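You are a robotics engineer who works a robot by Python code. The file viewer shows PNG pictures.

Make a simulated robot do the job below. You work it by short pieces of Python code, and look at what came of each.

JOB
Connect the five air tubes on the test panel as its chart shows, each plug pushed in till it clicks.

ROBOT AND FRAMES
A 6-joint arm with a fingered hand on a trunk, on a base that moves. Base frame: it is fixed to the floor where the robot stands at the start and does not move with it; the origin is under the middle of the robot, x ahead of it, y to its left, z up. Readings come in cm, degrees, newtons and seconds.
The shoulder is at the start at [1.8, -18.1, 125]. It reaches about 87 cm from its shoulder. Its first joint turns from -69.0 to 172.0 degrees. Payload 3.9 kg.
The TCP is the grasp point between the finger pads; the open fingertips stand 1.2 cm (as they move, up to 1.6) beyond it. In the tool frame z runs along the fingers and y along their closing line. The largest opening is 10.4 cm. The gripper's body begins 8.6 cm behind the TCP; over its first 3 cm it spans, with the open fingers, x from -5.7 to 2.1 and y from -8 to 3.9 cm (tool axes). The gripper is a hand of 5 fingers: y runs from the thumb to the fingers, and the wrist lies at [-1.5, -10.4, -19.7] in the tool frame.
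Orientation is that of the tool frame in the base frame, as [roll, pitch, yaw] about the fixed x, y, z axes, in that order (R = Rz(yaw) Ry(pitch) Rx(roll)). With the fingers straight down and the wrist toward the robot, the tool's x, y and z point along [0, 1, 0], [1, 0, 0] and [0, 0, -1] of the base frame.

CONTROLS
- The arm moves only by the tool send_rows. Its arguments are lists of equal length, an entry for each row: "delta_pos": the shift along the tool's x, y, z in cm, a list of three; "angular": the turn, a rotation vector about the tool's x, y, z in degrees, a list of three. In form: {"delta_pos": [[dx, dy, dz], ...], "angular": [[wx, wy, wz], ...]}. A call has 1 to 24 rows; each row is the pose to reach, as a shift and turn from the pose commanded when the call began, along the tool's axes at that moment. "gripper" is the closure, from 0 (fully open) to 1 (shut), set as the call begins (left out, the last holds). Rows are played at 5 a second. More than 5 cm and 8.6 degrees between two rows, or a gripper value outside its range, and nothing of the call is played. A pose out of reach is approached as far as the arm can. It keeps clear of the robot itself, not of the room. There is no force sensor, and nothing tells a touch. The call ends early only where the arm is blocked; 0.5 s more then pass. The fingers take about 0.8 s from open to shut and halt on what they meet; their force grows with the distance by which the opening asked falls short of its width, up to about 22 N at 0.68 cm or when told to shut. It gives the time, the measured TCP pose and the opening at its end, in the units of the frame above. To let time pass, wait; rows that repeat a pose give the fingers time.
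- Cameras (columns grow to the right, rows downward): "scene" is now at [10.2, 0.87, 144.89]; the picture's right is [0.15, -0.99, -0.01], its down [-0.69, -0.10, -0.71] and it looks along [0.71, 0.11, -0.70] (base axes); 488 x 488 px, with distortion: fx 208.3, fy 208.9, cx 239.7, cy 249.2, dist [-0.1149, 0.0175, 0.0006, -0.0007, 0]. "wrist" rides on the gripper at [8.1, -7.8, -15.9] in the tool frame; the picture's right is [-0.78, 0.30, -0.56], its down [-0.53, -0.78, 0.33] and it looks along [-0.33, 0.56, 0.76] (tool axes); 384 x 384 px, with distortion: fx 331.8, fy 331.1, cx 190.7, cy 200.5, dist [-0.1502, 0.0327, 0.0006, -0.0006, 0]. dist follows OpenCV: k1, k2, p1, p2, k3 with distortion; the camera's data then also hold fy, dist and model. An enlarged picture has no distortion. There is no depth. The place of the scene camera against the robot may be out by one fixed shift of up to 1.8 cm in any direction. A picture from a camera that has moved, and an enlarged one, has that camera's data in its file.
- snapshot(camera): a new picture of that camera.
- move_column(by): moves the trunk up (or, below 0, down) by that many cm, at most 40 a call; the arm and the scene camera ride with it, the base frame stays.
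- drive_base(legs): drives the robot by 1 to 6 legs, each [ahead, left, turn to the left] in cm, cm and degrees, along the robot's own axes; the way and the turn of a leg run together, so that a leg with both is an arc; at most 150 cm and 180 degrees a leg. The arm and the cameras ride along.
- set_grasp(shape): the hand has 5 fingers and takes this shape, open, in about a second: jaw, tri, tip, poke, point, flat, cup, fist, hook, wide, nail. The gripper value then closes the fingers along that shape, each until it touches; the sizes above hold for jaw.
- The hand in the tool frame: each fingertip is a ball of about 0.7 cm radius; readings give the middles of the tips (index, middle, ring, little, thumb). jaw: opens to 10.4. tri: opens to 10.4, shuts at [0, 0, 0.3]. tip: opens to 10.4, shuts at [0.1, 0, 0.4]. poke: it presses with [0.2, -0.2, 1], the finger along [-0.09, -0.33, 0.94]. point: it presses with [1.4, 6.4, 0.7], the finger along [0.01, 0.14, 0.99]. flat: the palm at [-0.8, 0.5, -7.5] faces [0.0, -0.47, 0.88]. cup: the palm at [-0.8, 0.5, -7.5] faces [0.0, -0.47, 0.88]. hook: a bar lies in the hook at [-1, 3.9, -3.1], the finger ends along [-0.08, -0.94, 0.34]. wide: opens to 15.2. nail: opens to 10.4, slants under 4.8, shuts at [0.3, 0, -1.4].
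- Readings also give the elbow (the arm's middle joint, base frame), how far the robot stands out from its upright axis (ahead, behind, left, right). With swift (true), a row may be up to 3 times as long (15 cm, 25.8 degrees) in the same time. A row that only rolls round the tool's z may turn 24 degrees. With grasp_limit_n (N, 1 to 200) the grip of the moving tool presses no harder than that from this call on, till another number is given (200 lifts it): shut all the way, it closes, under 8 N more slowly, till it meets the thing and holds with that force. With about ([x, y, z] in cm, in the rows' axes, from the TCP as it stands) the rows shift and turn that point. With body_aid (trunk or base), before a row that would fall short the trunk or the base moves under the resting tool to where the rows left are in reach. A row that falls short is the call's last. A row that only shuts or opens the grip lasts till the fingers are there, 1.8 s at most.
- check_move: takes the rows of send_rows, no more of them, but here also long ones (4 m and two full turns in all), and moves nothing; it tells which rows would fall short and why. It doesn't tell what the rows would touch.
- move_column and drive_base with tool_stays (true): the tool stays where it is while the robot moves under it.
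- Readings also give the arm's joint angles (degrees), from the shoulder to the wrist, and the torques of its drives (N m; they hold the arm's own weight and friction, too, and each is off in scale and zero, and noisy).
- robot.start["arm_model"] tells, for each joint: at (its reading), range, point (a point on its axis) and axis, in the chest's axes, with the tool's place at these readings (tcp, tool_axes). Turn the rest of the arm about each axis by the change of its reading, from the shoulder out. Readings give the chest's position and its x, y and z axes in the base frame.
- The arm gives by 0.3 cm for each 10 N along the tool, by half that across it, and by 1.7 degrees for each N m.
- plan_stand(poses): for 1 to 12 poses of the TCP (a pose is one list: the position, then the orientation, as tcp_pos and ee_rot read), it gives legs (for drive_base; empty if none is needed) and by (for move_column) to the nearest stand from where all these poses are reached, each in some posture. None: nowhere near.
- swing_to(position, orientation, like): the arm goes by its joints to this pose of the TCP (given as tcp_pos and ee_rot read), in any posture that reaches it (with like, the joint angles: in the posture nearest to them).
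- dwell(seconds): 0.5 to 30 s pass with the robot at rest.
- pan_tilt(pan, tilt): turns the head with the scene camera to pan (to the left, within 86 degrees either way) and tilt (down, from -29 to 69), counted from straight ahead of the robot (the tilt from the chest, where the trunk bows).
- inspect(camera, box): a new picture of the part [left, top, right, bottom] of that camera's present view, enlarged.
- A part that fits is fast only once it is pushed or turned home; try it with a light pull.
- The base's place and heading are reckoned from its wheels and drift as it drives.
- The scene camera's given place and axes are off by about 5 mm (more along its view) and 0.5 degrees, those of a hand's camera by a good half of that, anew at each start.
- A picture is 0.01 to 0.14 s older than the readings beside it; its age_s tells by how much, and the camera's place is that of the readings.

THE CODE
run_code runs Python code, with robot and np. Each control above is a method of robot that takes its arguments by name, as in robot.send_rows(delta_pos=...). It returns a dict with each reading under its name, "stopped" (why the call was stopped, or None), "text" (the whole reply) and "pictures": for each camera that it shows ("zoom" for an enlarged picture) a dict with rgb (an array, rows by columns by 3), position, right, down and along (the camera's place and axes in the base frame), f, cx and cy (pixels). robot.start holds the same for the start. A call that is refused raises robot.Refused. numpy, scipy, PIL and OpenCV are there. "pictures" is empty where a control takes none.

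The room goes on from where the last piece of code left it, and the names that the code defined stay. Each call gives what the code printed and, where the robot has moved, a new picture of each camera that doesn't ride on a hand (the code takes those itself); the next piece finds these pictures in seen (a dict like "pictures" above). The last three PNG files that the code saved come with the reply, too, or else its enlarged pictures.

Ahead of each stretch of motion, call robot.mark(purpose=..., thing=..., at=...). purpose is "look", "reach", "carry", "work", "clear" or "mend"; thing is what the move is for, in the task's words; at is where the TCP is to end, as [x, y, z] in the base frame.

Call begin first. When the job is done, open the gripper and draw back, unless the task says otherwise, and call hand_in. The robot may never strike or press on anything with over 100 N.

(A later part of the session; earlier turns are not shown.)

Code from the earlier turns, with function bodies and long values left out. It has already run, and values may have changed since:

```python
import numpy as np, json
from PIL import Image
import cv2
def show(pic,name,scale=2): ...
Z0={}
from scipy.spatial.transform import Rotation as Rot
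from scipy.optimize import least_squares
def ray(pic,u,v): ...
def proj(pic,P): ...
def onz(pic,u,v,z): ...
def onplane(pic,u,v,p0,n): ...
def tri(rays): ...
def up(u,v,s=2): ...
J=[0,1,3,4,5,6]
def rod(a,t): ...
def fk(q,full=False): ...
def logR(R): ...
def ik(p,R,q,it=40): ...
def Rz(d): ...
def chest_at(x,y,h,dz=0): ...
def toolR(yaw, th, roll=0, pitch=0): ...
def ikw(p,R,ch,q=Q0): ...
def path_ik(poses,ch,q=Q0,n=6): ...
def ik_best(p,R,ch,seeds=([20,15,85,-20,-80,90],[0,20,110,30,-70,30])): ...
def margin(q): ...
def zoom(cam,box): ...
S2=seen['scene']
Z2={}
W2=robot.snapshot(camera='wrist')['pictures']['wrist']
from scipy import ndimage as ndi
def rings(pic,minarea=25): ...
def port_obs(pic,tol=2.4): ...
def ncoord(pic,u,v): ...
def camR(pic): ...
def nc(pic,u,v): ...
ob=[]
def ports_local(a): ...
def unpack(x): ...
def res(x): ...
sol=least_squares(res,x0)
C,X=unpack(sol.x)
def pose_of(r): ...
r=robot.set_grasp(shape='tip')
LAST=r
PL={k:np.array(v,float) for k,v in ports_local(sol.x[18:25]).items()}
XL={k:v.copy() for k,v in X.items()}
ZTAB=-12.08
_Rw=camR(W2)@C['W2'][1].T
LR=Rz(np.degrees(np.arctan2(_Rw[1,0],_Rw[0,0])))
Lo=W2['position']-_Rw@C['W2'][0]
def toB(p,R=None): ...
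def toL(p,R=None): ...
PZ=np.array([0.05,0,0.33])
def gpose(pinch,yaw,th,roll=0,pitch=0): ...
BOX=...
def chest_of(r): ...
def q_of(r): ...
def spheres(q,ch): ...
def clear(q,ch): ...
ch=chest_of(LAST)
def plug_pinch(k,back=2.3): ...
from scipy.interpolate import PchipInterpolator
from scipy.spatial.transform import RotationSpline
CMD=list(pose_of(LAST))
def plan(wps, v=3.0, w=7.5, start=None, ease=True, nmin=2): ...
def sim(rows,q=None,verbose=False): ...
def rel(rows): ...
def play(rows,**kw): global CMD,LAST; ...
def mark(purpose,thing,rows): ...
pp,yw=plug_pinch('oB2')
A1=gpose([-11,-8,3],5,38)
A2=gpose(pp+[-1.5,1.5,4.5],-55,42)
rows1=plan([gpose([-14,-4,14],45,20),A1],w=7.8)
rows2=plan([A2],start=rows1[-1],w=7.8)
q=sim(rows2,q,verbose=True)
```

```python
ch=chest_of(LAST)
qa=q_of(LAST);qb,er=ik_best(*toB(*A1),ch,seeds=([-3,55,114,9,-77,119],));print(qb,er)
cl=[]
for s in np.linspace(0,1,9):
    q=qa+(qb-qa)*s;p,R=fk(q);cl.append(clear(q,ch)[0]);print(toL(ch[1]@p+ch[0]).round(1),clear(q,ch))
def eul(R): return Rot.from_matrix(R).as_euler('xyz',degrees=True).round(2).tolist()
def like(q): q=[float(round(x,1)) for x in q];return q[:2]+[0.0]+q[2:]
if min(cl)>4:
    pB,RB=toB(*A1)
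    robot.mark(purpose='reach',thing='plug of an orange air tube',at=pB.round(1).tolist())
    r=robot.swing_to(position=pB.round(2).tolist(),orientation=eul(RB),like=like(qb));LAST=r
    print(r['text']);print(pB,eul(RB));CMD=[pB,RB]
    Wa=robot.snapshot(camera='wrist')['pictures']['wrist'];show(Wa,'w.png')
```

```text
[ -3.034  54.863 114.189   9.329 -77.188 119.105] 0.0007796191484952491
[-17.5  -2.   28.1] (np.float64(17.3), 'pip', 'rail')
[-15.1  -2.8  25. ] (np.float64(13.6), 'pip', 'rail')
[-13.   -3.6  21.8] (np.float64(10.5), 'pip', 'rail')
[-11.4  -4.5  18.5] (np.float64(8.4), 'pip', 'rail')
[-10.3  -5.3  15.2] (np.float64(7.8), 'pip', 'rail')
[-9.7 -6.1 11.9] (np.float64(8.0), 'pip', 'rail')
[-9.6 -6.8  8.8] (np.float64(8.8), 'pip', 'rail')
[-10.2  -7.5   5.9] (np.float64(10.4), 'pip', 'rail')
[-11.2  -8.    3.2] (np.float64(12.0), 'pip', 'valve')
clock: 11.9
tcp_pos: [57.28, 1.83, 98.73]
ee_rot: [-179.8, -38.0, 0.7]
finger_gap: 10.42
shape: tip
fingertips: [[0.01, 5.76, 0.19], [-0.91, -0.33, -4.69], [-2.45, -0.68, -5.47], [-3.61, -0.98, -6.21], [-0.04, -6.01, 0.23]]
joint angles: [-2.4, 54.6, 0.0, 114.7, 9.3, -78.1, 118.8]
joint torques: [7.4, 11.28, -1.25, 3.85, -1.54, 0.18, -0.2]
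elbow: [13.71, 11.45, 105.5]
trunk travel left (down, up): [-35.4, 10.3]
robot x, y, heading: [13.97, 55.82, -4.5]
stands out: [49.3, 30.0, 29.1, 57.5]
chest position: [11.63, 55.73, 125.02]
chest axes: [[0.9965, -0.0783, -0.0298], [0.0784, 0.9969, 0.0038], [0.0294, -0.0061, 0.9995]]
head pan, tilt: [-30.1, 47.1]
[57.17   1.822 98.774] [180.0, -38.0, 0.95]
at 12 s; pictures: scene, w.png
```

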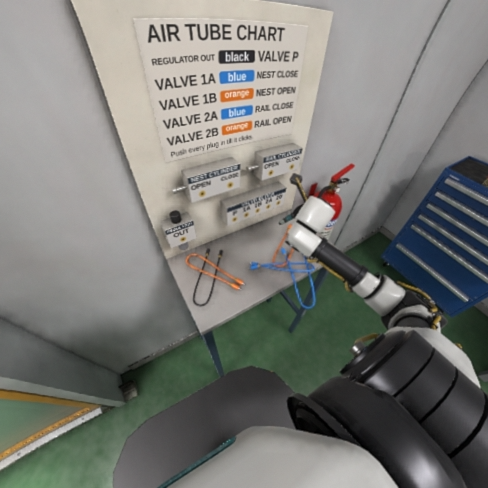

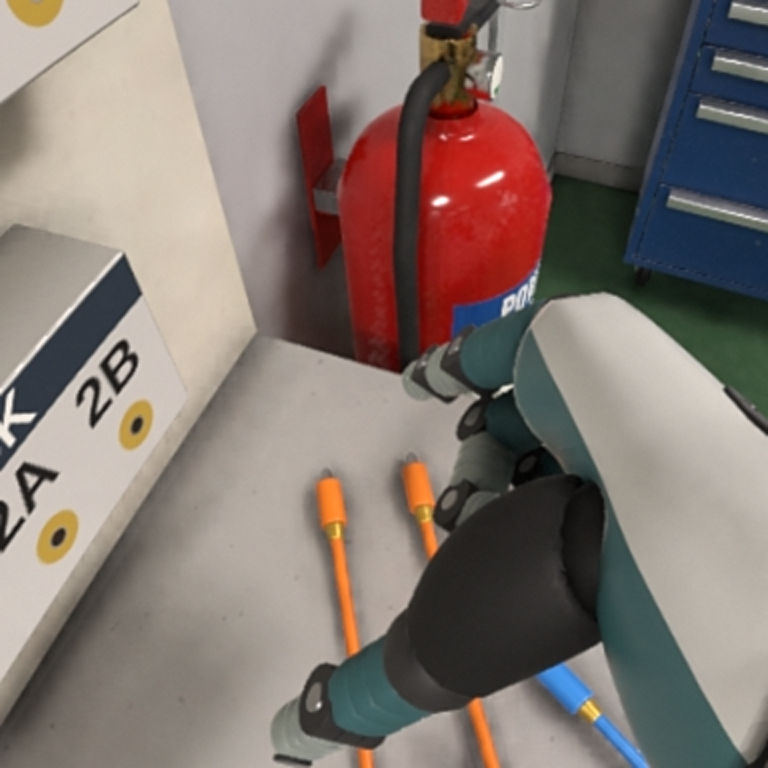

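```python
WV=[]   # wrist views: given pose, observations (name, normalised xy, sigma), stand
STAND=0
CAL=dict(dt=np.zeros(3),dr=np.zeros(3),s=1.0)
LS={0:(Lo.copy(),LR.copy())};LS0={0:(Lo.copy(),LR.copy())}
def wcam(pic):
    R=camR(pic);return toL(pic['position']+R@CAL['dt'],R@cv2.Rodrigues(CAL['dr'])[0])
def lpic(pic,pose):
    d=dict(pic);d['position']=pose[0];d['right'],d['down'],d['along']=pose[1].T;return d
def wl(pic): return lpic(pic,wcam(pic))
def ports_in(picL,tol=1.5,border=3):
    o={}
    for rg in rings(picL):
        oo,d=ray(picL,*rg['c']);k=min(PL,key=lambda k:np.linalg.norm(np.cross(PL[k]-oo,d)))
        if np.linalg.norm(np.cross(PL[k]-oo,d))<tol and np.linalg.norm(rg['c']-rg['h'])<0.06*max(rg['ax']): o[k]=rg
    return o
def zat(cam,picL,P,half):
    u=proj(picL,P)[0];N=picL['rgb'].shape[0]
    x0=np.clip(u[0]-half,0,N-2*half);y0=np.clip(u[1]-half,0,N-2*half)
    return zoom(cam,[x0,y0,x0+2*half,y0+2*half])
def wview(extra=None):
    pic=robot.snapshot(camera='wrist')['pictures']['wrist'];L=wl(pic);obs=[]
    for k in PL:
        if (PL[k]-L['position'])@L['along']<5: continue
        pc=(PL[k]-L['position']);
        if np.degrees(np.arccos(pc@L['along']/np.linalg.norm(pc)))>45: continue
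        u=proj(L,PL[k])[0]
        if not(12<u[0]<372 and 12<u[1]<372): continue
        z=zat('wrist',L,PL[k],48);o=ports_in(wl(z))
        if k in o: obs.append((k,nc(z,*o[k]['c']),0.0004))
    WV.append(dict(pos=pic['position'].copy(),R=camR(pic),obs=obs,stand=STAND,pic=pic,r=LAST))
    print('ports seen',[o[0] for o in obs]);return pic
def addobs(pic,name,u,v,sig=0.002,i=-1): WV[i]['obs'].append((name,nc(pic,u,v),sig))
def calib(verbose=True):
    global Lo,LR
    V=[v for v in WV if v['obs']];sk=sorted(LS0);n0=7+4*len(sk)+2
    def un(x):
        Ls={k:(LS0[k][0]+x[7+4*i:10+4*i],cv2.Rodrigues(np.r_[x[n0-2:n0],0])[0]@Rz(np.degrees(x[10+4*i]))@LS0[k][1]) for i,k in enumerate(sk)};return Ls
    def f(x):
        Ls=un(x);dR=cv2.Rodrigues(x[3:6])[0];r=list(x[:3]/0.3)+list(x[3:6]/0.005)+[x[6]/0.006]+list(x[n0-2:n0]/0.002)
        for i in range(len(sk)): r+=list(x[7+4*i:10+4*i]/3)+[x[10+4*i]/0.03]
        for j,v in enumerate(V):
            e=x[n0+6*j:n0+6*j+6];r+=list(e[:3]/0.05)+list(e[3:]/0.002)
            R=cv2.Rodrigues(e[3:])[0]@v['R'];p=v['pos']+e[:3]+R@x[:3];R=R@dR;o_,R_=Ls[v['stand']]
            for k,m,sg in v['obs']:
                Pw=R_@((PL[k] if k in PL else XL[k])*(1+x[6]))+o_;c_=R.T@(Pw-p);r+=list((c_[:2]/c_[2]-m)/sg)
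        return np.array(r)
    s=least_squares(f,np.zeros(n0+6*len(V)));x=s.x
    cov=np.linalg.inv(s.jac.T@s.jac);sd=np.sqrt(np.diag(cov))
    CAL.update(dt=x[:3].copy(),dr=x[3:6].copy(),s=1+x[6]);LS.update(un(x));Lo,LR=LS[STAND]
    for j,v in enumerate(V): v['e']=x[n0+6*j:n0+6*j+6].copy()
    if verbose: print('views',len(V),'rms %.2f'%np.sqrt(np.mean(s.fun**2)),'dt',x[:3],sd[:3],'dr',np.degrees(x[3:6]),'s %.4f'%x[6],'\n Lo',Lo,sd[7+4*sk.index(STAND):10+4*sk.index(STAND)],np.degrees(logR(LR)),'last e',x[-6:-3],np.degrees(x[-3:]))
WV.append(dict(pos=W2['position'].copy(),R=camR(W2),obs=[(k,m,0.0004) for t,k,m,w in ob if t=='W2'],stand=0,pic=W2))
for k,u,v in [('oB1f',268,547),('oB2f',275,598),('b2lf',102,606),('b2rf',160,681),('BR',392,502)]: addobs(W2,k,*up(u,v),0.003)
pic=wview()
for k,u,v in [('oB1f',335,532),('oB2f',424,514),('b2rf',589,711),('BR',257,333)]: addobs(pic,k,*up(u,v),0.004)
calib()
L=wl(pic)
for k in ['oB1f','oB2f','oB2t','b2rf','b2lf','BR']: print(k,proj(L,XL[k])[0]*2+.5)
rows=plan([A2],w=7.8);sim(rows)
```

```text
ports seen ['2A', '2B']
views 2 rms 0.85 dt [-0.164 -0.216  0.032] [0.101 0.127 0.29 ] dr [-0.23  -0.072 -0.256] s -0.0291 
 Lo [68.086  9.439 96.726] [0.145 0.145 0.291] [ 0.039 -0.072 -3.988] last e [ 0.025 -0.03  -0.066] [-0.019  0.023  0.029]
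oB1f [343.735 528.835]
oB2f [432.133 511.832]
oB2t [416.132 450.393]
b2rf [598.851 707.43 ]
b2lf [481.628 846.15 ]
BR [261.917 327.407]
rows 9 clear (np.float64(4.0), 'cam', 'rail') margin 19 err 0.01 maxdq 9 q [ 29.  22.  65. -34. -96. 145.]
at 12 s; pictures: 037_zoom.png, 038_zoom.png
```

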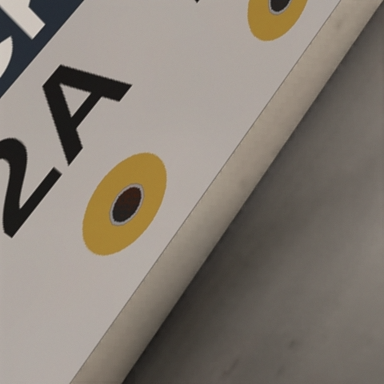

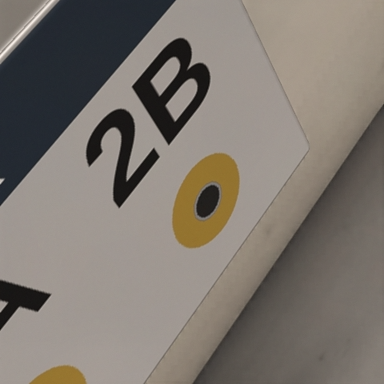

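```python
def rescale(s):
    global ZTAB
    for D in (PL,XL):
        for k in D: D[k]=D[k]*s
    ZTAB*=s
    for k in BOX: BOX[k]=(np.array(BOX[k][0])*s,np.array(BOX[k][1])*s)
    for k in C: C[k]=(C[k][0]*s,C[k][1])
rescale(0.96);calib()
L=wl(pic)
for k in ['oB1f','oB2f','oB2t','b2rf','BR']: print(k,proj(L,XL[k])[0]*2+.5)
print(PL,ZTAB,Lo[2]+ZTAB)
print('scene cam: fitted',toB(C['S2'][0]),'given',S2['position'])
```

```text
views 2 rms 0.46 dt [-0.171 -0.172  0.026] [0.101 0.126 0.29 ] dr [-0.174 -0.079 -0.27 ] s 0.0005 
 Lo [67.848  9.505 97.081] [0.144 0.144 0.29 ] [ 0.051 -0.073 -3.92 ] last e [ 0.001 -0.004  0.002] [-0.036  0.014  0.011]
oB1f [337.662 531.558]
oB2f [425.07  514.712]
oB2t [409.624 453.838]
b2rf [588.7 708.1]
BR [257.793 331.696]
{'P': array([0. , 9.6, 0. ]), '1A': array([0. , 4.8, 0. ]), '1B': array([0., 0., 0.]), '2A': array([ 0. , -4.8,  0. ]), '2B': array([ 0. , -9.6,  0. ]), 'REG': array([ 0.   , 28.478,  0.004]), 'NO': array([ 0.   , 19.993, 13.986]), 'NC': array([ 0.   , 10.995, 13.986]), 'RO': array([ 0.   , -4.002, 13.986]), 'RC': array([  0.   , -13.005,  13.986])} -11.5968 85.4841023412453
scene cam: fitted [ 22.282  49.342 144.586] given [ 21.88  50.31 144.19]
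at 12 s; pictures: none, as the robot has not moved
```

```python
pp,yw=plug_pinch('oB2',2.25);print(pp,yw)
A2=gpose(pp+[-1.0,1.2,3.6],-56,41)
rows=plan([A2],w=7.8);sim(rows)
mark('reach','plug of an orange air tube',rows)
r=play(rows,gripper=0.71);print(r['fingertips'])
pic=wview();show(pic,'w.png')
L=wl(pic);zz=zat('wrist',L,pp,48);show(zz,'z.png')
```

```text
[ -8.47  -16.332 -10.823] -57.235635198561845
rows 9 clear (np.float64(2.8), 'cam', 'rail') margin 19 err 0.01 maxdq 9 q [ 32.  21.  63. -35. -96. 145.]
t 14.2 pinch [ -9.42 -14.97  -7.28] err [ 0.05  0.16 -0.06] [0.  0.2 0.2] gap 2.91 q [ 32.  21.  63. -35. -97. 145.] stopped None
[[-0.01, 2.25, 0.32], [-0.91, -0.33, -4.69], [-2.56, -0.72, -5.59], [-3.65, -0.83, -6.25], [-0.04, -2.34, 0.35]]
ports seen []
at 14 s; pictures: scene, w.png, z.png
```

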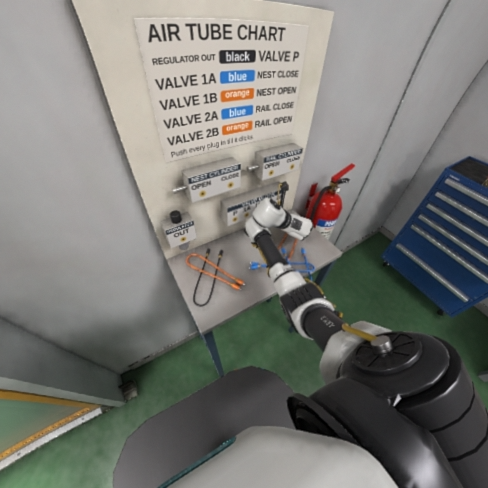

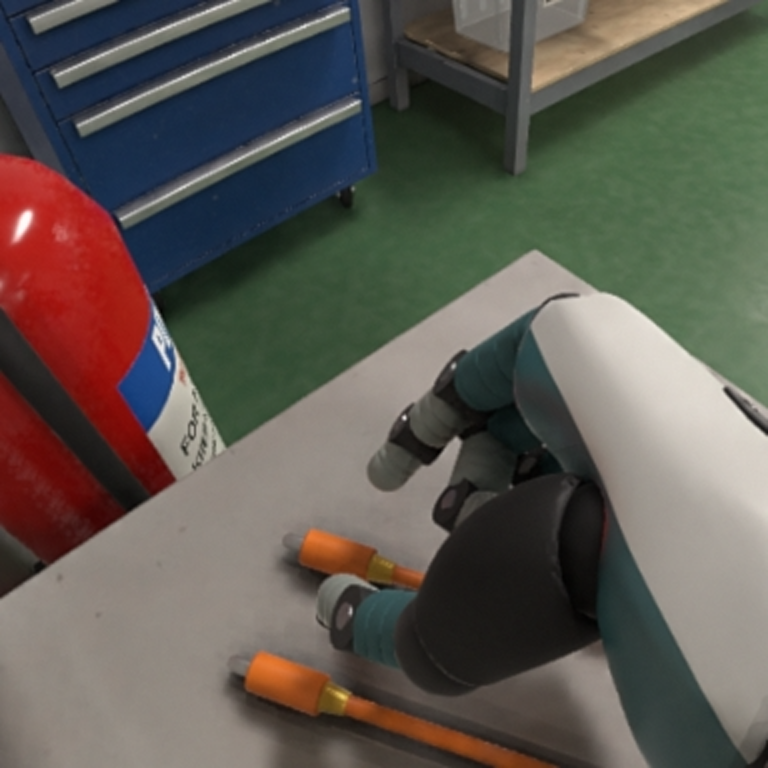

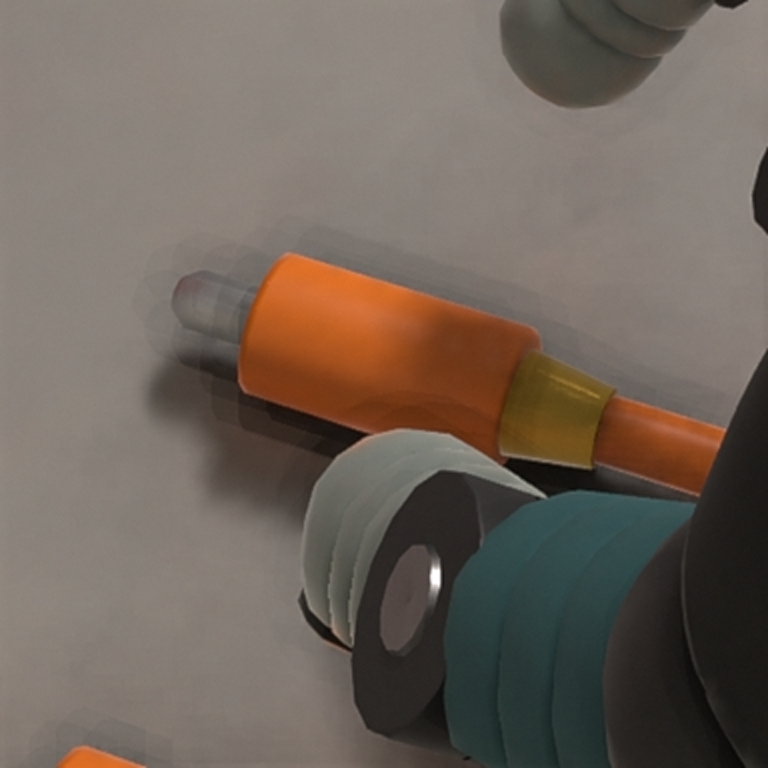

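```python
from scipy.ndimage import map_coordinates
DIM=dict(R=0.7,L=2.5,tip=1.0,rt=0.3)
def score(rgb,col):
    im=rgb.astype(np.float32);R,G,B=im[...,0],im[...,1],im[...,2];S=R+G+B+15
    if col=='o': s=np.clip((R-G)/S/0.27,0,1.1)
    elif col=='b': s=np.clip((B-R)/S/0.3,0,1.1)
    else: s=np.clip(1.3-S/3/70,0,1.1)
    return cv2.GaussianBlur(s,(0,0),0.7)
def axis_of(yaw,pitch):
    y,p=np.radians([yaw,pitch]);return np.array([np.cos(y)*np.cos(p),np.sin(y)*np.cos(p),np.sin(p)])
def yp(a): a=a/np.linalg.norm(a);return np.degrees([np.arctan2(a[1],a[0]),np.arcsin(a[2])])
def pj(pic,P):
    if 'dist' in pic: return proj(pic,P)
    P=np.atleast_2d(P)-pic['position'];z=P@pic['along']
    return np.stack([pic['f']*(P@pic['right'])/z+pic['cx'],pic['f']*(P@pic['down'])/z+pic['cy']],1)
def outline(pic,F,a,Rb=None,Lb=None,nS=16,nA=12):
    # 3D points on the body's outline: two sides, front arc, rear arc
    Rb=Rb or DIM['R'];Lb=Lb or DIM['L']
    v=pic['position']-F;vr=v-(v@a)*a;d=np.linalg.norm(vr);e1=vr/d;e2=np.cross(a,e1);ph=np.arccos(Rb/d)
    cir=lambda s,t,rr:F+np.outer(s*np.ones_like(t),a)+rr*(np.outer(np.cos(t),e1)+np.outer(np.sin(t),e2))
    s=np.linspace(-0.15,-Lb+0.15,nS);one=np.ones(nS)
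    near=np.linspace(-ph+0.35,ph-0.35,nA);far=np.linspace(ph+0.35,2*np.pi-ph-0.35,nA)
    fa=near if v@a<0 else far; ra=far if v@a<-Lb else near
    return [cir(s,ph*one,Rb),cir(s,-ph*one,Rb),cir(0,fa,Rb-0.01),cir(-Lb,ra,Rb-0.01)]
def edges(pic,sc,F,a,w,parts=(0,1,2)):
    O=outline(pic,F,a);cen=pj(pic,F-a*DIM['L']/2)[0];out=[]
    for i in parts:
        u=pj(pic,O[i]);t=np.gradient(u,axis=0);nn=np.c_[t[:,1],-t[:,0]];nn/=np.linalg.norm(nn,axis=1)[:,None]+1e-9
        nn*=np.sign(((u-cen)*nn).sum(1))[:,None]
        ss=np.arange(-w-2,w+2.01,0.25)
        for j in range(len(u)):
            pts=u[j]+np.outer(ss,nn[j])
            if pts.min()<0 or pts.max()>sc.shape[0]-1: continue
            pr=map_coordinates(sc,[pts[:,1],pts[:,0]],order=1);g=pr[:-8]-pr[8:];g=ndi.gaussian_filter1d(g,2)
            k=np.argmax(g)
            if g[k]<0.12 or k==0 or k==len(g)-1: continue
            dk=0.5*(g[k-1]-g[k+1])/(g[k-1]-2*g[k]+g[k+1]-1e-9)
            out.append((i,j,u[j]+nn[j]*(ss[k+4]+0.25*dk),nn[j]))
    return out
def fitplug(views,F,a,col,prior=None,dims=False,parts=(0,1,2),ws=(0.35,0.2,0.1,0.05),keep=None,quiet=False):
    scs=[score(v['rgb'],col) for v in views];x=np.r_[F,yp(np.array(a,float))]
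    if dims: x=np.r_[x,DIM['R'],DIM['L']]
    x0=x.copy()
    for wcm in ws:
        E=[]
        for vi,(v,sc) in enumerate(zip(views,scs)):
            ppc=v['f']/((x[:3]-v['position'])@v['along']);e=edges(v,sc,x[:3],axis_of(*x[3:5]),max(2,wcm*ppc),parts)
            if keep: e=[q for q in e if keep(vi,q)]
            E.append(e)
        def f(x):
            r=[];a=axis_of(*x[3:5])
            for v,e in zip(views,E):
                O=outline(v,x[:3],a,*(x[5:7] if dims else ()));U=[pj(v,o) for o in O]
                r+=[(U[i][j]-m)@nn/0.6 for i,j,m,nn in e]
            r=np.array(r);sc_=max(1.0,wcm*8);r=np.sign(r)*sc_*np.sqrt(np.log1p((r/sc_)**2))
            pr=prior(x[:3],a) if prior else np.r_[(x[:3]-x0[:3])/1.0,(x[3:5]-x0[3:5])/15]
            return np.r_[r,pr]
        s=least_squares(f,x,diff_step=None,x_scale=[.1,.1,.1,2,2]+([.02,.05] if dims else []));x=s.x
        if dims: DIM.update(R=x[5],L=x[6])
    sd=np.sqrt(np.diag(np.linalg.pinv(s.jac.T@s.jac)))
    if not quiet: print('fit F',x[:3].round(2),'yaw,pitch',x[3:5].round(1),x[5:],'sd',sd.round(2),'n',[len(e) for e in E],'rms %.2f'%np.sqrt(np.mean(s.fun**2)))
    fitplug.E=E
    return x[:3].copy(),axis_of(*x[3:5])
def draw(pic,F=None,a=None,E=None,pts=(),S=2):
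    im=cv2.resize(pic['rgb'],None,fx=S,fy=S,interpolation=cv2.INTER_CUBIC).copy();T_=lambda u:tuple(int(round(x)) for x in (u+.5)*S-.5)
    if F is not None:
        for o in outline(pic,F,a):
            for u in pj(pic,o): cv2.circle(im,T_(u),1,(0,255,0),-1)
        cv2.circle(im,T_(pj(pic,F+a*DIM['tip'])[0]),3,(0,255,255),1);cv2.circle(im,T_(pj(pic,F)[0]),2,(0,255,255),1)
    for e in E or []: cv2.circle(im,T_(e[2]),1,(255,0,255),-1)
    for P_ in pts: cv2.drawMarker(im,T_(pj(pic,P_)[0]),(255,0,0),cv2.MARKER_CROSS,10,1)
    return im
def save(ims,name):
    h=max(i.shape[0] for i in ims);Image.fromarray(np.hstack([np.pad(i,((0,h-i.shape[0]),(0,0),(0,0))) for i in ims])).save(name)
for k,u,v in [('oB1f',334,700),('oB2f',380,571)]: addobs(pic,k,*up(u,v),0.004)
calib();L=wl(pic)
z1=wl(zat('wrist',L,plug_pinch('oB1')[0],40));z2=wl(zat('wrist',L,plug_pinch('oB2')[0],40))
def init(k):
    a=XL[k+'t']-XL[k+'f'];a/=np.linalg.norm(a);return XL[k+'t']-0.9*a,a
sb2=lpic(Z2['b'],C['S2']);sb0=lpic(Z0['b'],C['S0'])
F1,a1=fitplug([z1,sb2,sb0],*init('oB1'),'o',dims=True,parts=(0,1,2,3),keep=lambda vi,q:q[0]!=3 or q[1] in(0,11));E1=fitplug.E
F2,a2=fitplug([z2,sb2,sb0],*init('oB2'),'o');E2=fitplug.E
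save([draw(z1,F1,a1,E1[0]),draw(z2,F2,a2,E2[0],pts=[toL(pose_of(LAST)[0]+pose_of(LAST)[1]@np.array(LAST['fingertips'][i])) for i in(0,4)])],'z.png')
print(ZTAB)
```

```text
views 3 rms 0.43 dt [-0.171 -0.173  0.036] [0.083 0.124 0.211] dr [-0.176 -0.08  -0.269] s 0.0004 
 Lo [67.851  9.5   97.078] [0.088 0.112 0.212] [ 0.05  -0.072 -3.924] last e [-0.001 -0.    -0.002] [0.001 0.    0.002]
fit F [ -4.16 -14.92 -10.71] yaw,pitch [-58.   -0.7] [0.655 2.323] sd [0.01 0.01 0.02 0.21 0.83 0.   0.01] n [40, 46, 46] rms 0.88
fit F [ -7.93 -17.37 -10.71] yaw,pitch [-58.8   0.2] [] sd [0.01 0.01 0.02 0.29 0.7 ] n [37, 44, 44] rms 0.84
-11.5968
at 14 s; pictures: z.png
```

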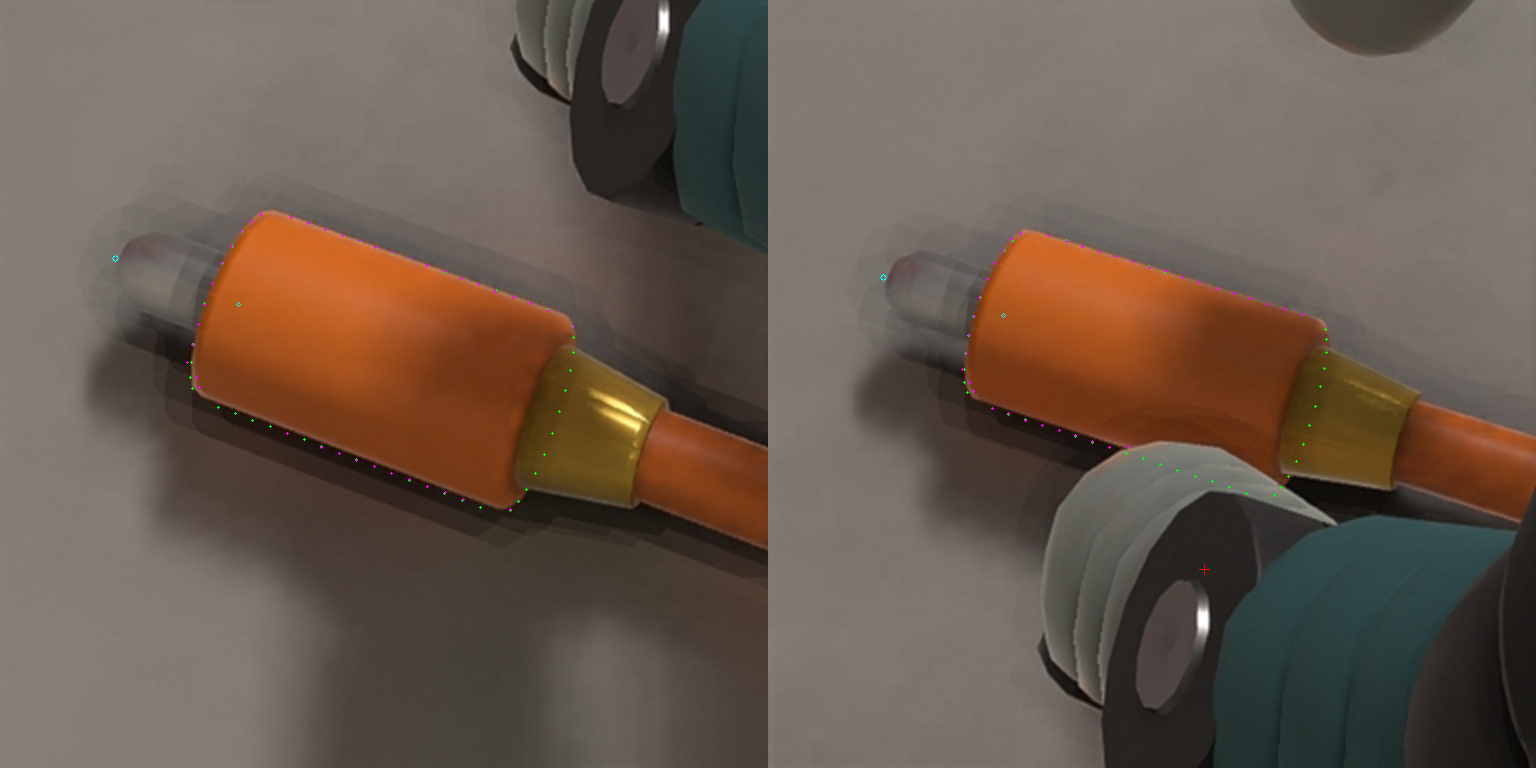

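```python
def score(rgb,col):
    im=rgb.astype(np.float32);R,G,B=im[...,0],im[...,1],im[...,2]
    if col=='o': s=(R-G)/70
    elif col=='b': s=(B-R)/80
    else: s=-(R+G+B)/3/60
    return cv2.GaussianBlur(s,(0,0),0.7)
F1,a1=fitplug([z1,sb2,sb0],F1,a1,'o',dims=True,parts=(0,1,2,3),keep=lambda vi,q:q[0]!=3 or q[1] in(0,11));E1=fitplug.E
F2,a2=fitplug([z2,sb2,sb0],F2,a2,'o');E2=fitplug.E
fitplug([z2],F2,a2,'o');fitplug([z1],F1,a1,'o')
save([draw(z1,F1,a1,E1[0]),draw(z2,F2,a2,E2[0])],'z.png')
sa2=lpic(Z2['a'],C['S2']);sa0=lpic(Z0['a'],C['S0'])
PF={'oB1':(F1,a1),'oB2':(F2,a2)}
for k,col,vs in [('oA1','o',[sa2,sa0]),('oA2','o',[sa2,sa0]),('k2','k',[sa2,sa0]),('b2l','b',[sb2,sb0]),('b2r','b',[sb2,sb0]),('b1f','b',[sb2,sb0])]:
    print(k,end=' ');PF[k]=fitplug(vs,*init(k),col,ws=(0.25,0.15,0.1))
```

```text
fit F [ -4.17 -14.91 -10.65] yaw,pitch [-57.8  -0.2] [0.642 2.317] sd [0.   0.01 0.02 0.17 0.8  0.   0.01] n [46, 46, 46] rms 0.84
fit F [ -7.94 -17.36 -10.67] yaw,pitch [-58.7   0. ] [] sd [0.01 0.01 0.02 0.29 0.69] n [37, 44, 44] rms 0.82
fit F [ -7.94 -17.39 -10.73] yaw,pitch [-58.3   0.7] [] sd [0.01 0.03 0.06 0.47 1.11] n [37] rms 0.13
fit F [ -4.17 -14.9  -10.62] yaw,pitch [-57.7   0.5] [] sd [0.01 0.02 0.05 0.21 1.1 ] n [44] rms 0.14
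oA1 fit F [-18.69  18.97 -10.81] yaw,pitch [-150.    -5.7] [] sd [0.01 0.01 0.03 0.49 1.29] n [44, 40] rms 0.58
oA2 fit F [-17.79  16.91 -10.8 ] yaw,pitch [-153.4   -3.8] [] sd [0.02 0.01 0.03 0.52 1.31] n [40, 40] rms 0.53
k2 fit F [ -1.93  16.44 -10.85] yaw,pitch [-39.   -1.5] [] sd [0.02 0.01 0.03 0.87 1.29] n [41, 44] rms 0.48
b2l fit F [-13.52  -2.79  -9.46] yaw,pitch [-16.8   2.6] [] sd [0.02 0.01 0.03 0.57 1.32] n [44, 44] rms 0.37
b2r fit F [-16.77 -10.02 -10.72] yaw,pitch [-28.7  -3.5] [] sd [0.02 0.01 0.03 0.57 1.28] n [44, 44] rms 0.42
b1f fit F [-14.06  11.35 -10.51] yaw,pitch [ 68.8 -11. ] [] sd [0.06 0.01 0.09 2.55 3.86] n [44, 42] rms 0.87
at 14 s; pictures: z.png
```

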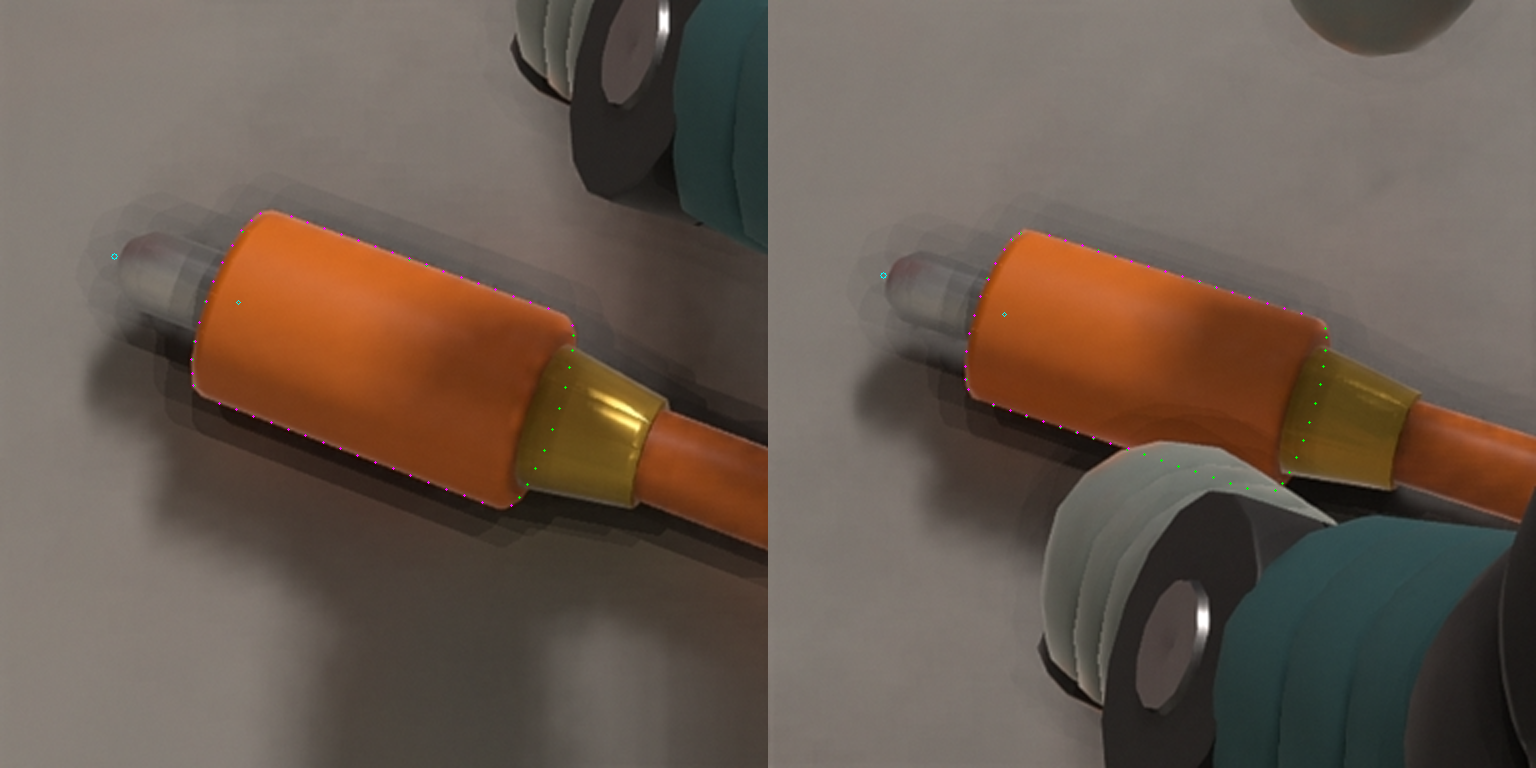

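```python
ZTAB=-11.4;BOX['table'][1][2]=ZTAB;DIM['tip']=0.97
def perr():
    p,R=pose_of(LAST);return LR.T@((p+R@PZ)-(CMD[0]+CMD[1]@PZ))
def pinchL(): p,R=pose_of(LAST);return toL(p+R@PZ,R)
pp=F2-1.35*a2;pp[2]=-10.68;e=perr()*0.7;print(pp,e)
G=gpose(pp-e,-57.5,41)
rows=plan([gpose(pp-e+[-0.1,0.15,1.4],-57.2,41),G],v=1.5);sim(rows)
mark('reach','plug of an orange air tube',rows)
r=play(rows)
pic=robot.snapshot(camera='wrist')['pictures']['wrist'];L=wl(pic)
z=wl(zat('wrist',L,pp,56));Fq,aq=fitplug([z],F2,a2,'o')
p,R=pose_of(LAST);tips=[toL(p+R@np.array(LAST['fingertips'][i])) for i in(0,4)];print(tips)
save([draw(z,Fq,aq,fitplug.E[0],pts=tips)],'z.png')
```

```text
[ -8.64  -16.207 -10.68 ] [ 0.036  0.113 -0.042]
rows 4 clear (np.float64(2.1), 'motor', 'valve') margin 21 err 0.01 maxdq 5 q [ 35.  21.  50. -36. -89. 151.]
t 15.5 pinch [ -8.52 -16.32 -10.18] err [0.15 0.01 0.46] [-0.4 -0.3 -0.1] gap 3.08 q [ 35.  20.  52. -36. -91. 150.] stopped None
fit F [ -8.09 -17.5  -10.88] yaw,pitch [-58.4   0.3] [] sd [0.02 0.03 0.06 0.59 1.33] n [44] rms 0.20
[array([-10.272, -17.556, -10.186]), array([ -6.582, -15.233, -10.089])]
at 16 s; pictures: scene, z.png
```

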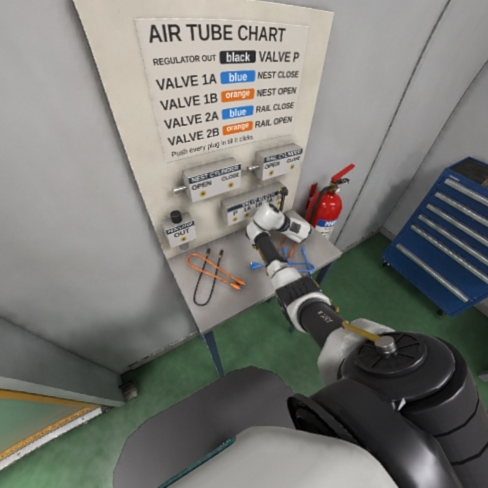

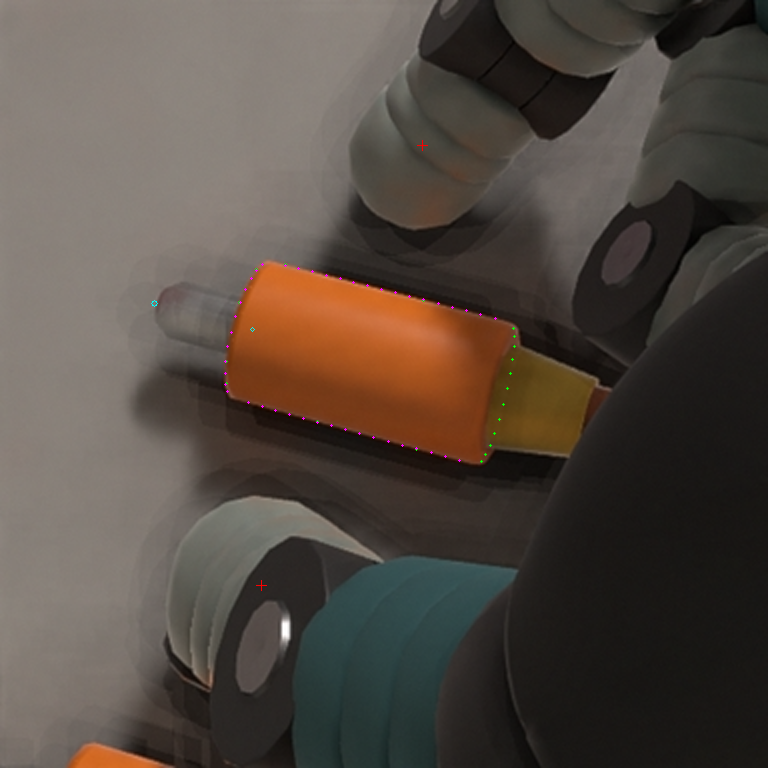

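```python
print(LAST['joint torques'],LAST['fingertips'])
def shift(dL): return (CMD[0]+LR@np.array(dL,float),CMD[1].copy())
rows=[shift([-0.1,0,0.33])]*3
mark('reach','plug of an orange air tube',rows)
r=play(rows,gripper=1.0);print(r['joint torques'],r['fingertips'])
pic=robot.snapshot(camera='wrist')['pictures']['wrist'];L=wl(pic)
z=wl(zat('wrist',L,pp,48));Fq,aq=fitplug([z],Fq,aq,'o')
p,R=pose_of(LAST);tips=[toL(p+R@np.array(LAST['fingertips'][i])) for i in(0,4)];print(tips)
save([draw(z,Fq,aq,fitplug.E[0],pts=tips)],'z.png')
```

```text
[11.13, 3.77, -1.79, 3.45, 0.16, -0.3, -0.33] [[0.13, 2.14, 0.41], [-0.91, -0.33, -4.69], [-2.56, -0.72, -5.59], [-3.65, -0.83, -6.25], [0.2, -2.22, 0.35]]
t 16.7 pinch [ -8.7  -16.33 -10.13] err [ 0.08 -0.    0.18] [-0.4  0.1 -0.2] gap 0.89 q [ 35.  20.  52. -36. -91. 150.] stopped None
[12.12, 4.66, -1.52, 5.17, -0.43, -0.1, -0.35] [[0.06, 1.21, 0.53], [-0.91, -0.33, -4.69], [-2.56, -0.72, -5.59], [-3.65, -0.83, -6.25], [-0.01, -1.35, 0.26]]
fit F [ -7.96 -17.72 -11.11] yaw,pitch [-57.5   2.2] [] sd [0.03 0.08 0.14 0.72 1.52] n [33] rms 0.75
[array([ -9.645, -17.092, -10.266]), array([ -7.603, -15.529, -10.12 ])]
at 17 s; pictures: scene, z.png
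```

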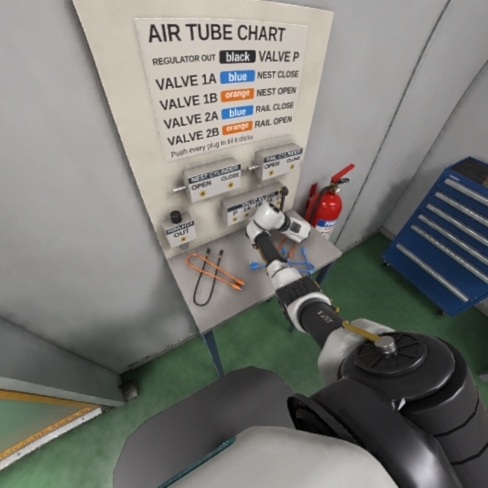

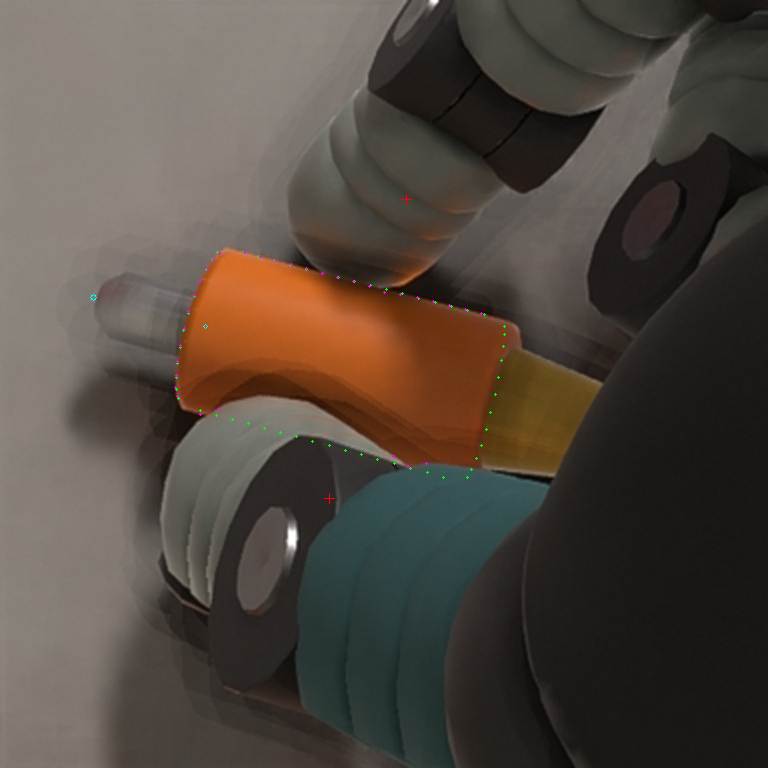

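```python
p0=toL(CMD[0]+CMD[1]@PZ)
wps=[gpose(p0+[0.1,-0.8,0.9],-57.5,41),gpose(p0+[0.4,-6.2,1.8],-56,41),gpose(p0+[-0.6,-6.0,8.5],-48,41)]
rows=plan(wps,v=1.8);sim(rows)
mark('carry','orange air tube',rows)
r=play(rows)
pic=robot.snapshot(camera='wrist')['pictures']['wrist'];L=wl(pic);show(pic,'w.png')
z=wl(zat('wrist',L,pinchL()[0],48));show(z,'z.png')
show(zoom('scene',[235,180,355,300]),'s.png')
```

```text
rows 9 clear (np.float64(2.0), 'cam', 'rail') margin 21 err 0.02 maxdq 7 q [ 32.  32.  65. -25. -90. 134.]
t 19.0 pinch [ -9.15 -22.24  -1.78] err [0.23 0.08 0.03] [ 0.2  0.1 -0.1] gap 0.0 q [ 33.  31.  66. -26. -91. 134.] stopped None
at 19 s; pictures: scene, w.png, z.png, s.png
```

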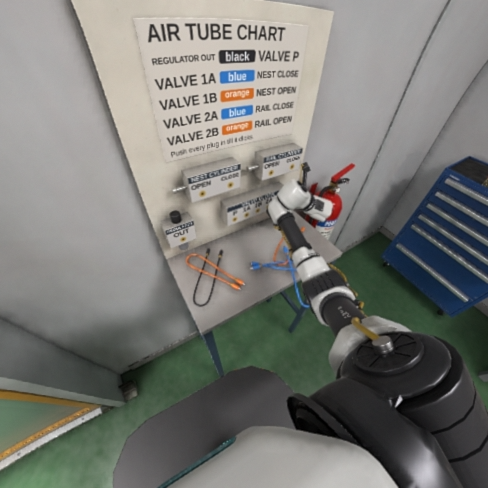

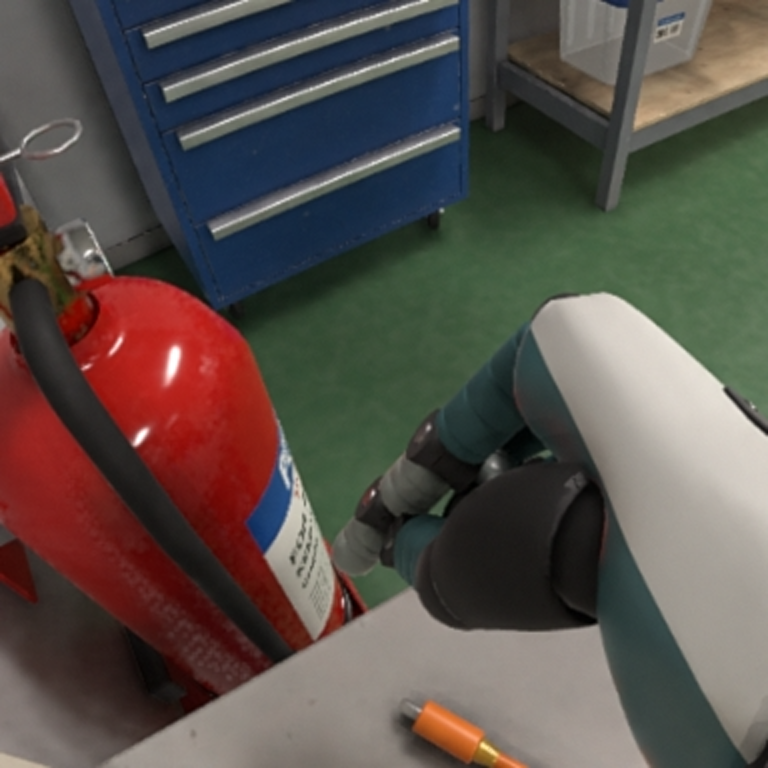

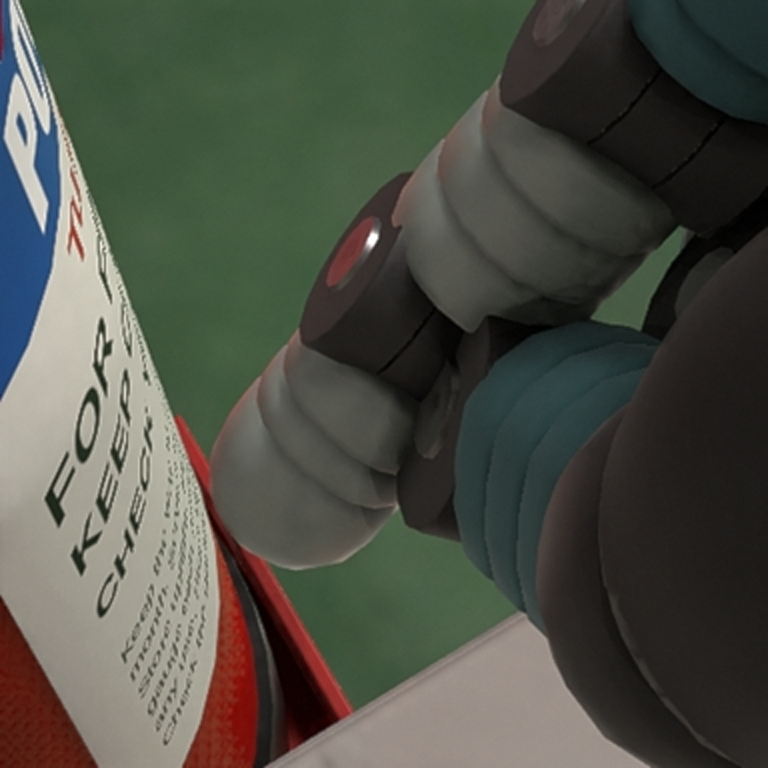

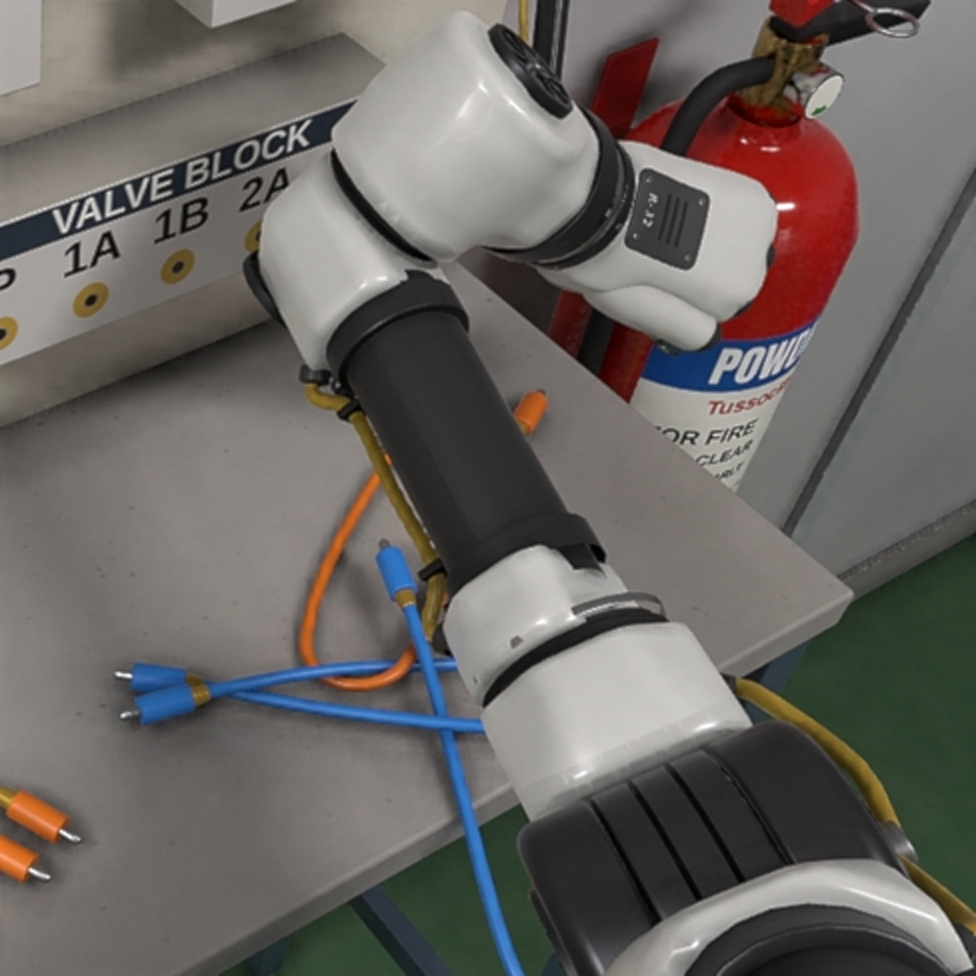

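```python
print(LAST['text'])
def toolcam():
    p,R=pose_of(LAST);return R.T@(pic['position']-p),R.T@camR(pic)
TC=toolcam();print(TC)
def tpic(pic,cal=True):
    R=TC[1];p=TC[0]
    if cal: p=p+R@CAL['dt'];R=R@cv2.Rodrigues(CAL['dr'])[0]
    return lpic(pic,(p,R))
ims=[]
for v,ft in [(WV[0],robot.start['fingertips']),(WV[1],WV[1]['r']['fingertips']),(WV[2],WV[2]['r']['fingertips']),({'pic':pic},LAST['fingertips'])]:
    im=cv2.resize(v['pic']['rgb'],None,fx=4,fy=4,interpolation=cv2.INTER_CUBIC).copy()
    for cal,col in [(True,(255,0,0)),(False,(0,255,0))]:
        t=tpic(v['pic'],cal)
        for f in ft:
            u=(proj(t,np.array(f,float))[0]+.5)*4-.5;rr=0.7*325/((np.array(f)-t['position'])@t['along'])*4
            cv2.circle(im,tuple(int(x) for x in u),int(rr),col,1)
    ims.append(im[600:1536,480:1060])
save(ims[:2],'a.png');save(ims[2:],'b.png')
```

```text
clock: 19.0
tcp_pos: [57.05, -11.86, 95.48]
ee_rot: [-179.9, -40.8, -52.1]
finger_gap: 0.0
shape: tip
fingertips: [[0.4, -0.88, -0.21], [-0.87, -0.3, -5.37], [-2.56, -0.57, -6.07], [-3.71, -0.73, -6.75], [-0.57, 0.46, -0.14]]
joint angles: [32.6, 31.4, 0.0, 66.1, -25.6, -91.3, 133.9]
joint torques: [12.63, 9.81, -1.43, 6.02, -1.42, -0.08, -0.24]
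elbow: [29.86, 19.43, 102.45]
joints allow a turn about the tool's z of: [50.0, -290.0]
trunk travel left (down, up): [-35.4, 10.3]
robot x, y, heading: [13.97, 55.82, -4.5]
stands out: [52.1, 30.0, 29.1, 65.8]
chest position: [11.62, 55.9, 125.09]
chest axes: [[0.9965, -0.0783, -0.0309], [0.0784, 0.9969, 0.0036], [0.0305, -0.0061, 0.9995]]
head pan, tilt: [-30.1, 47.1]
(array([  8.158,  -7.826, -15.798]), array([[-0.777, -0.535, -0.332],
       [ 0.298, -0.777,  0.555],
       [-0.555,  0.331,  0.763]]))
at 19 s; pictures: a.png, b.png
```

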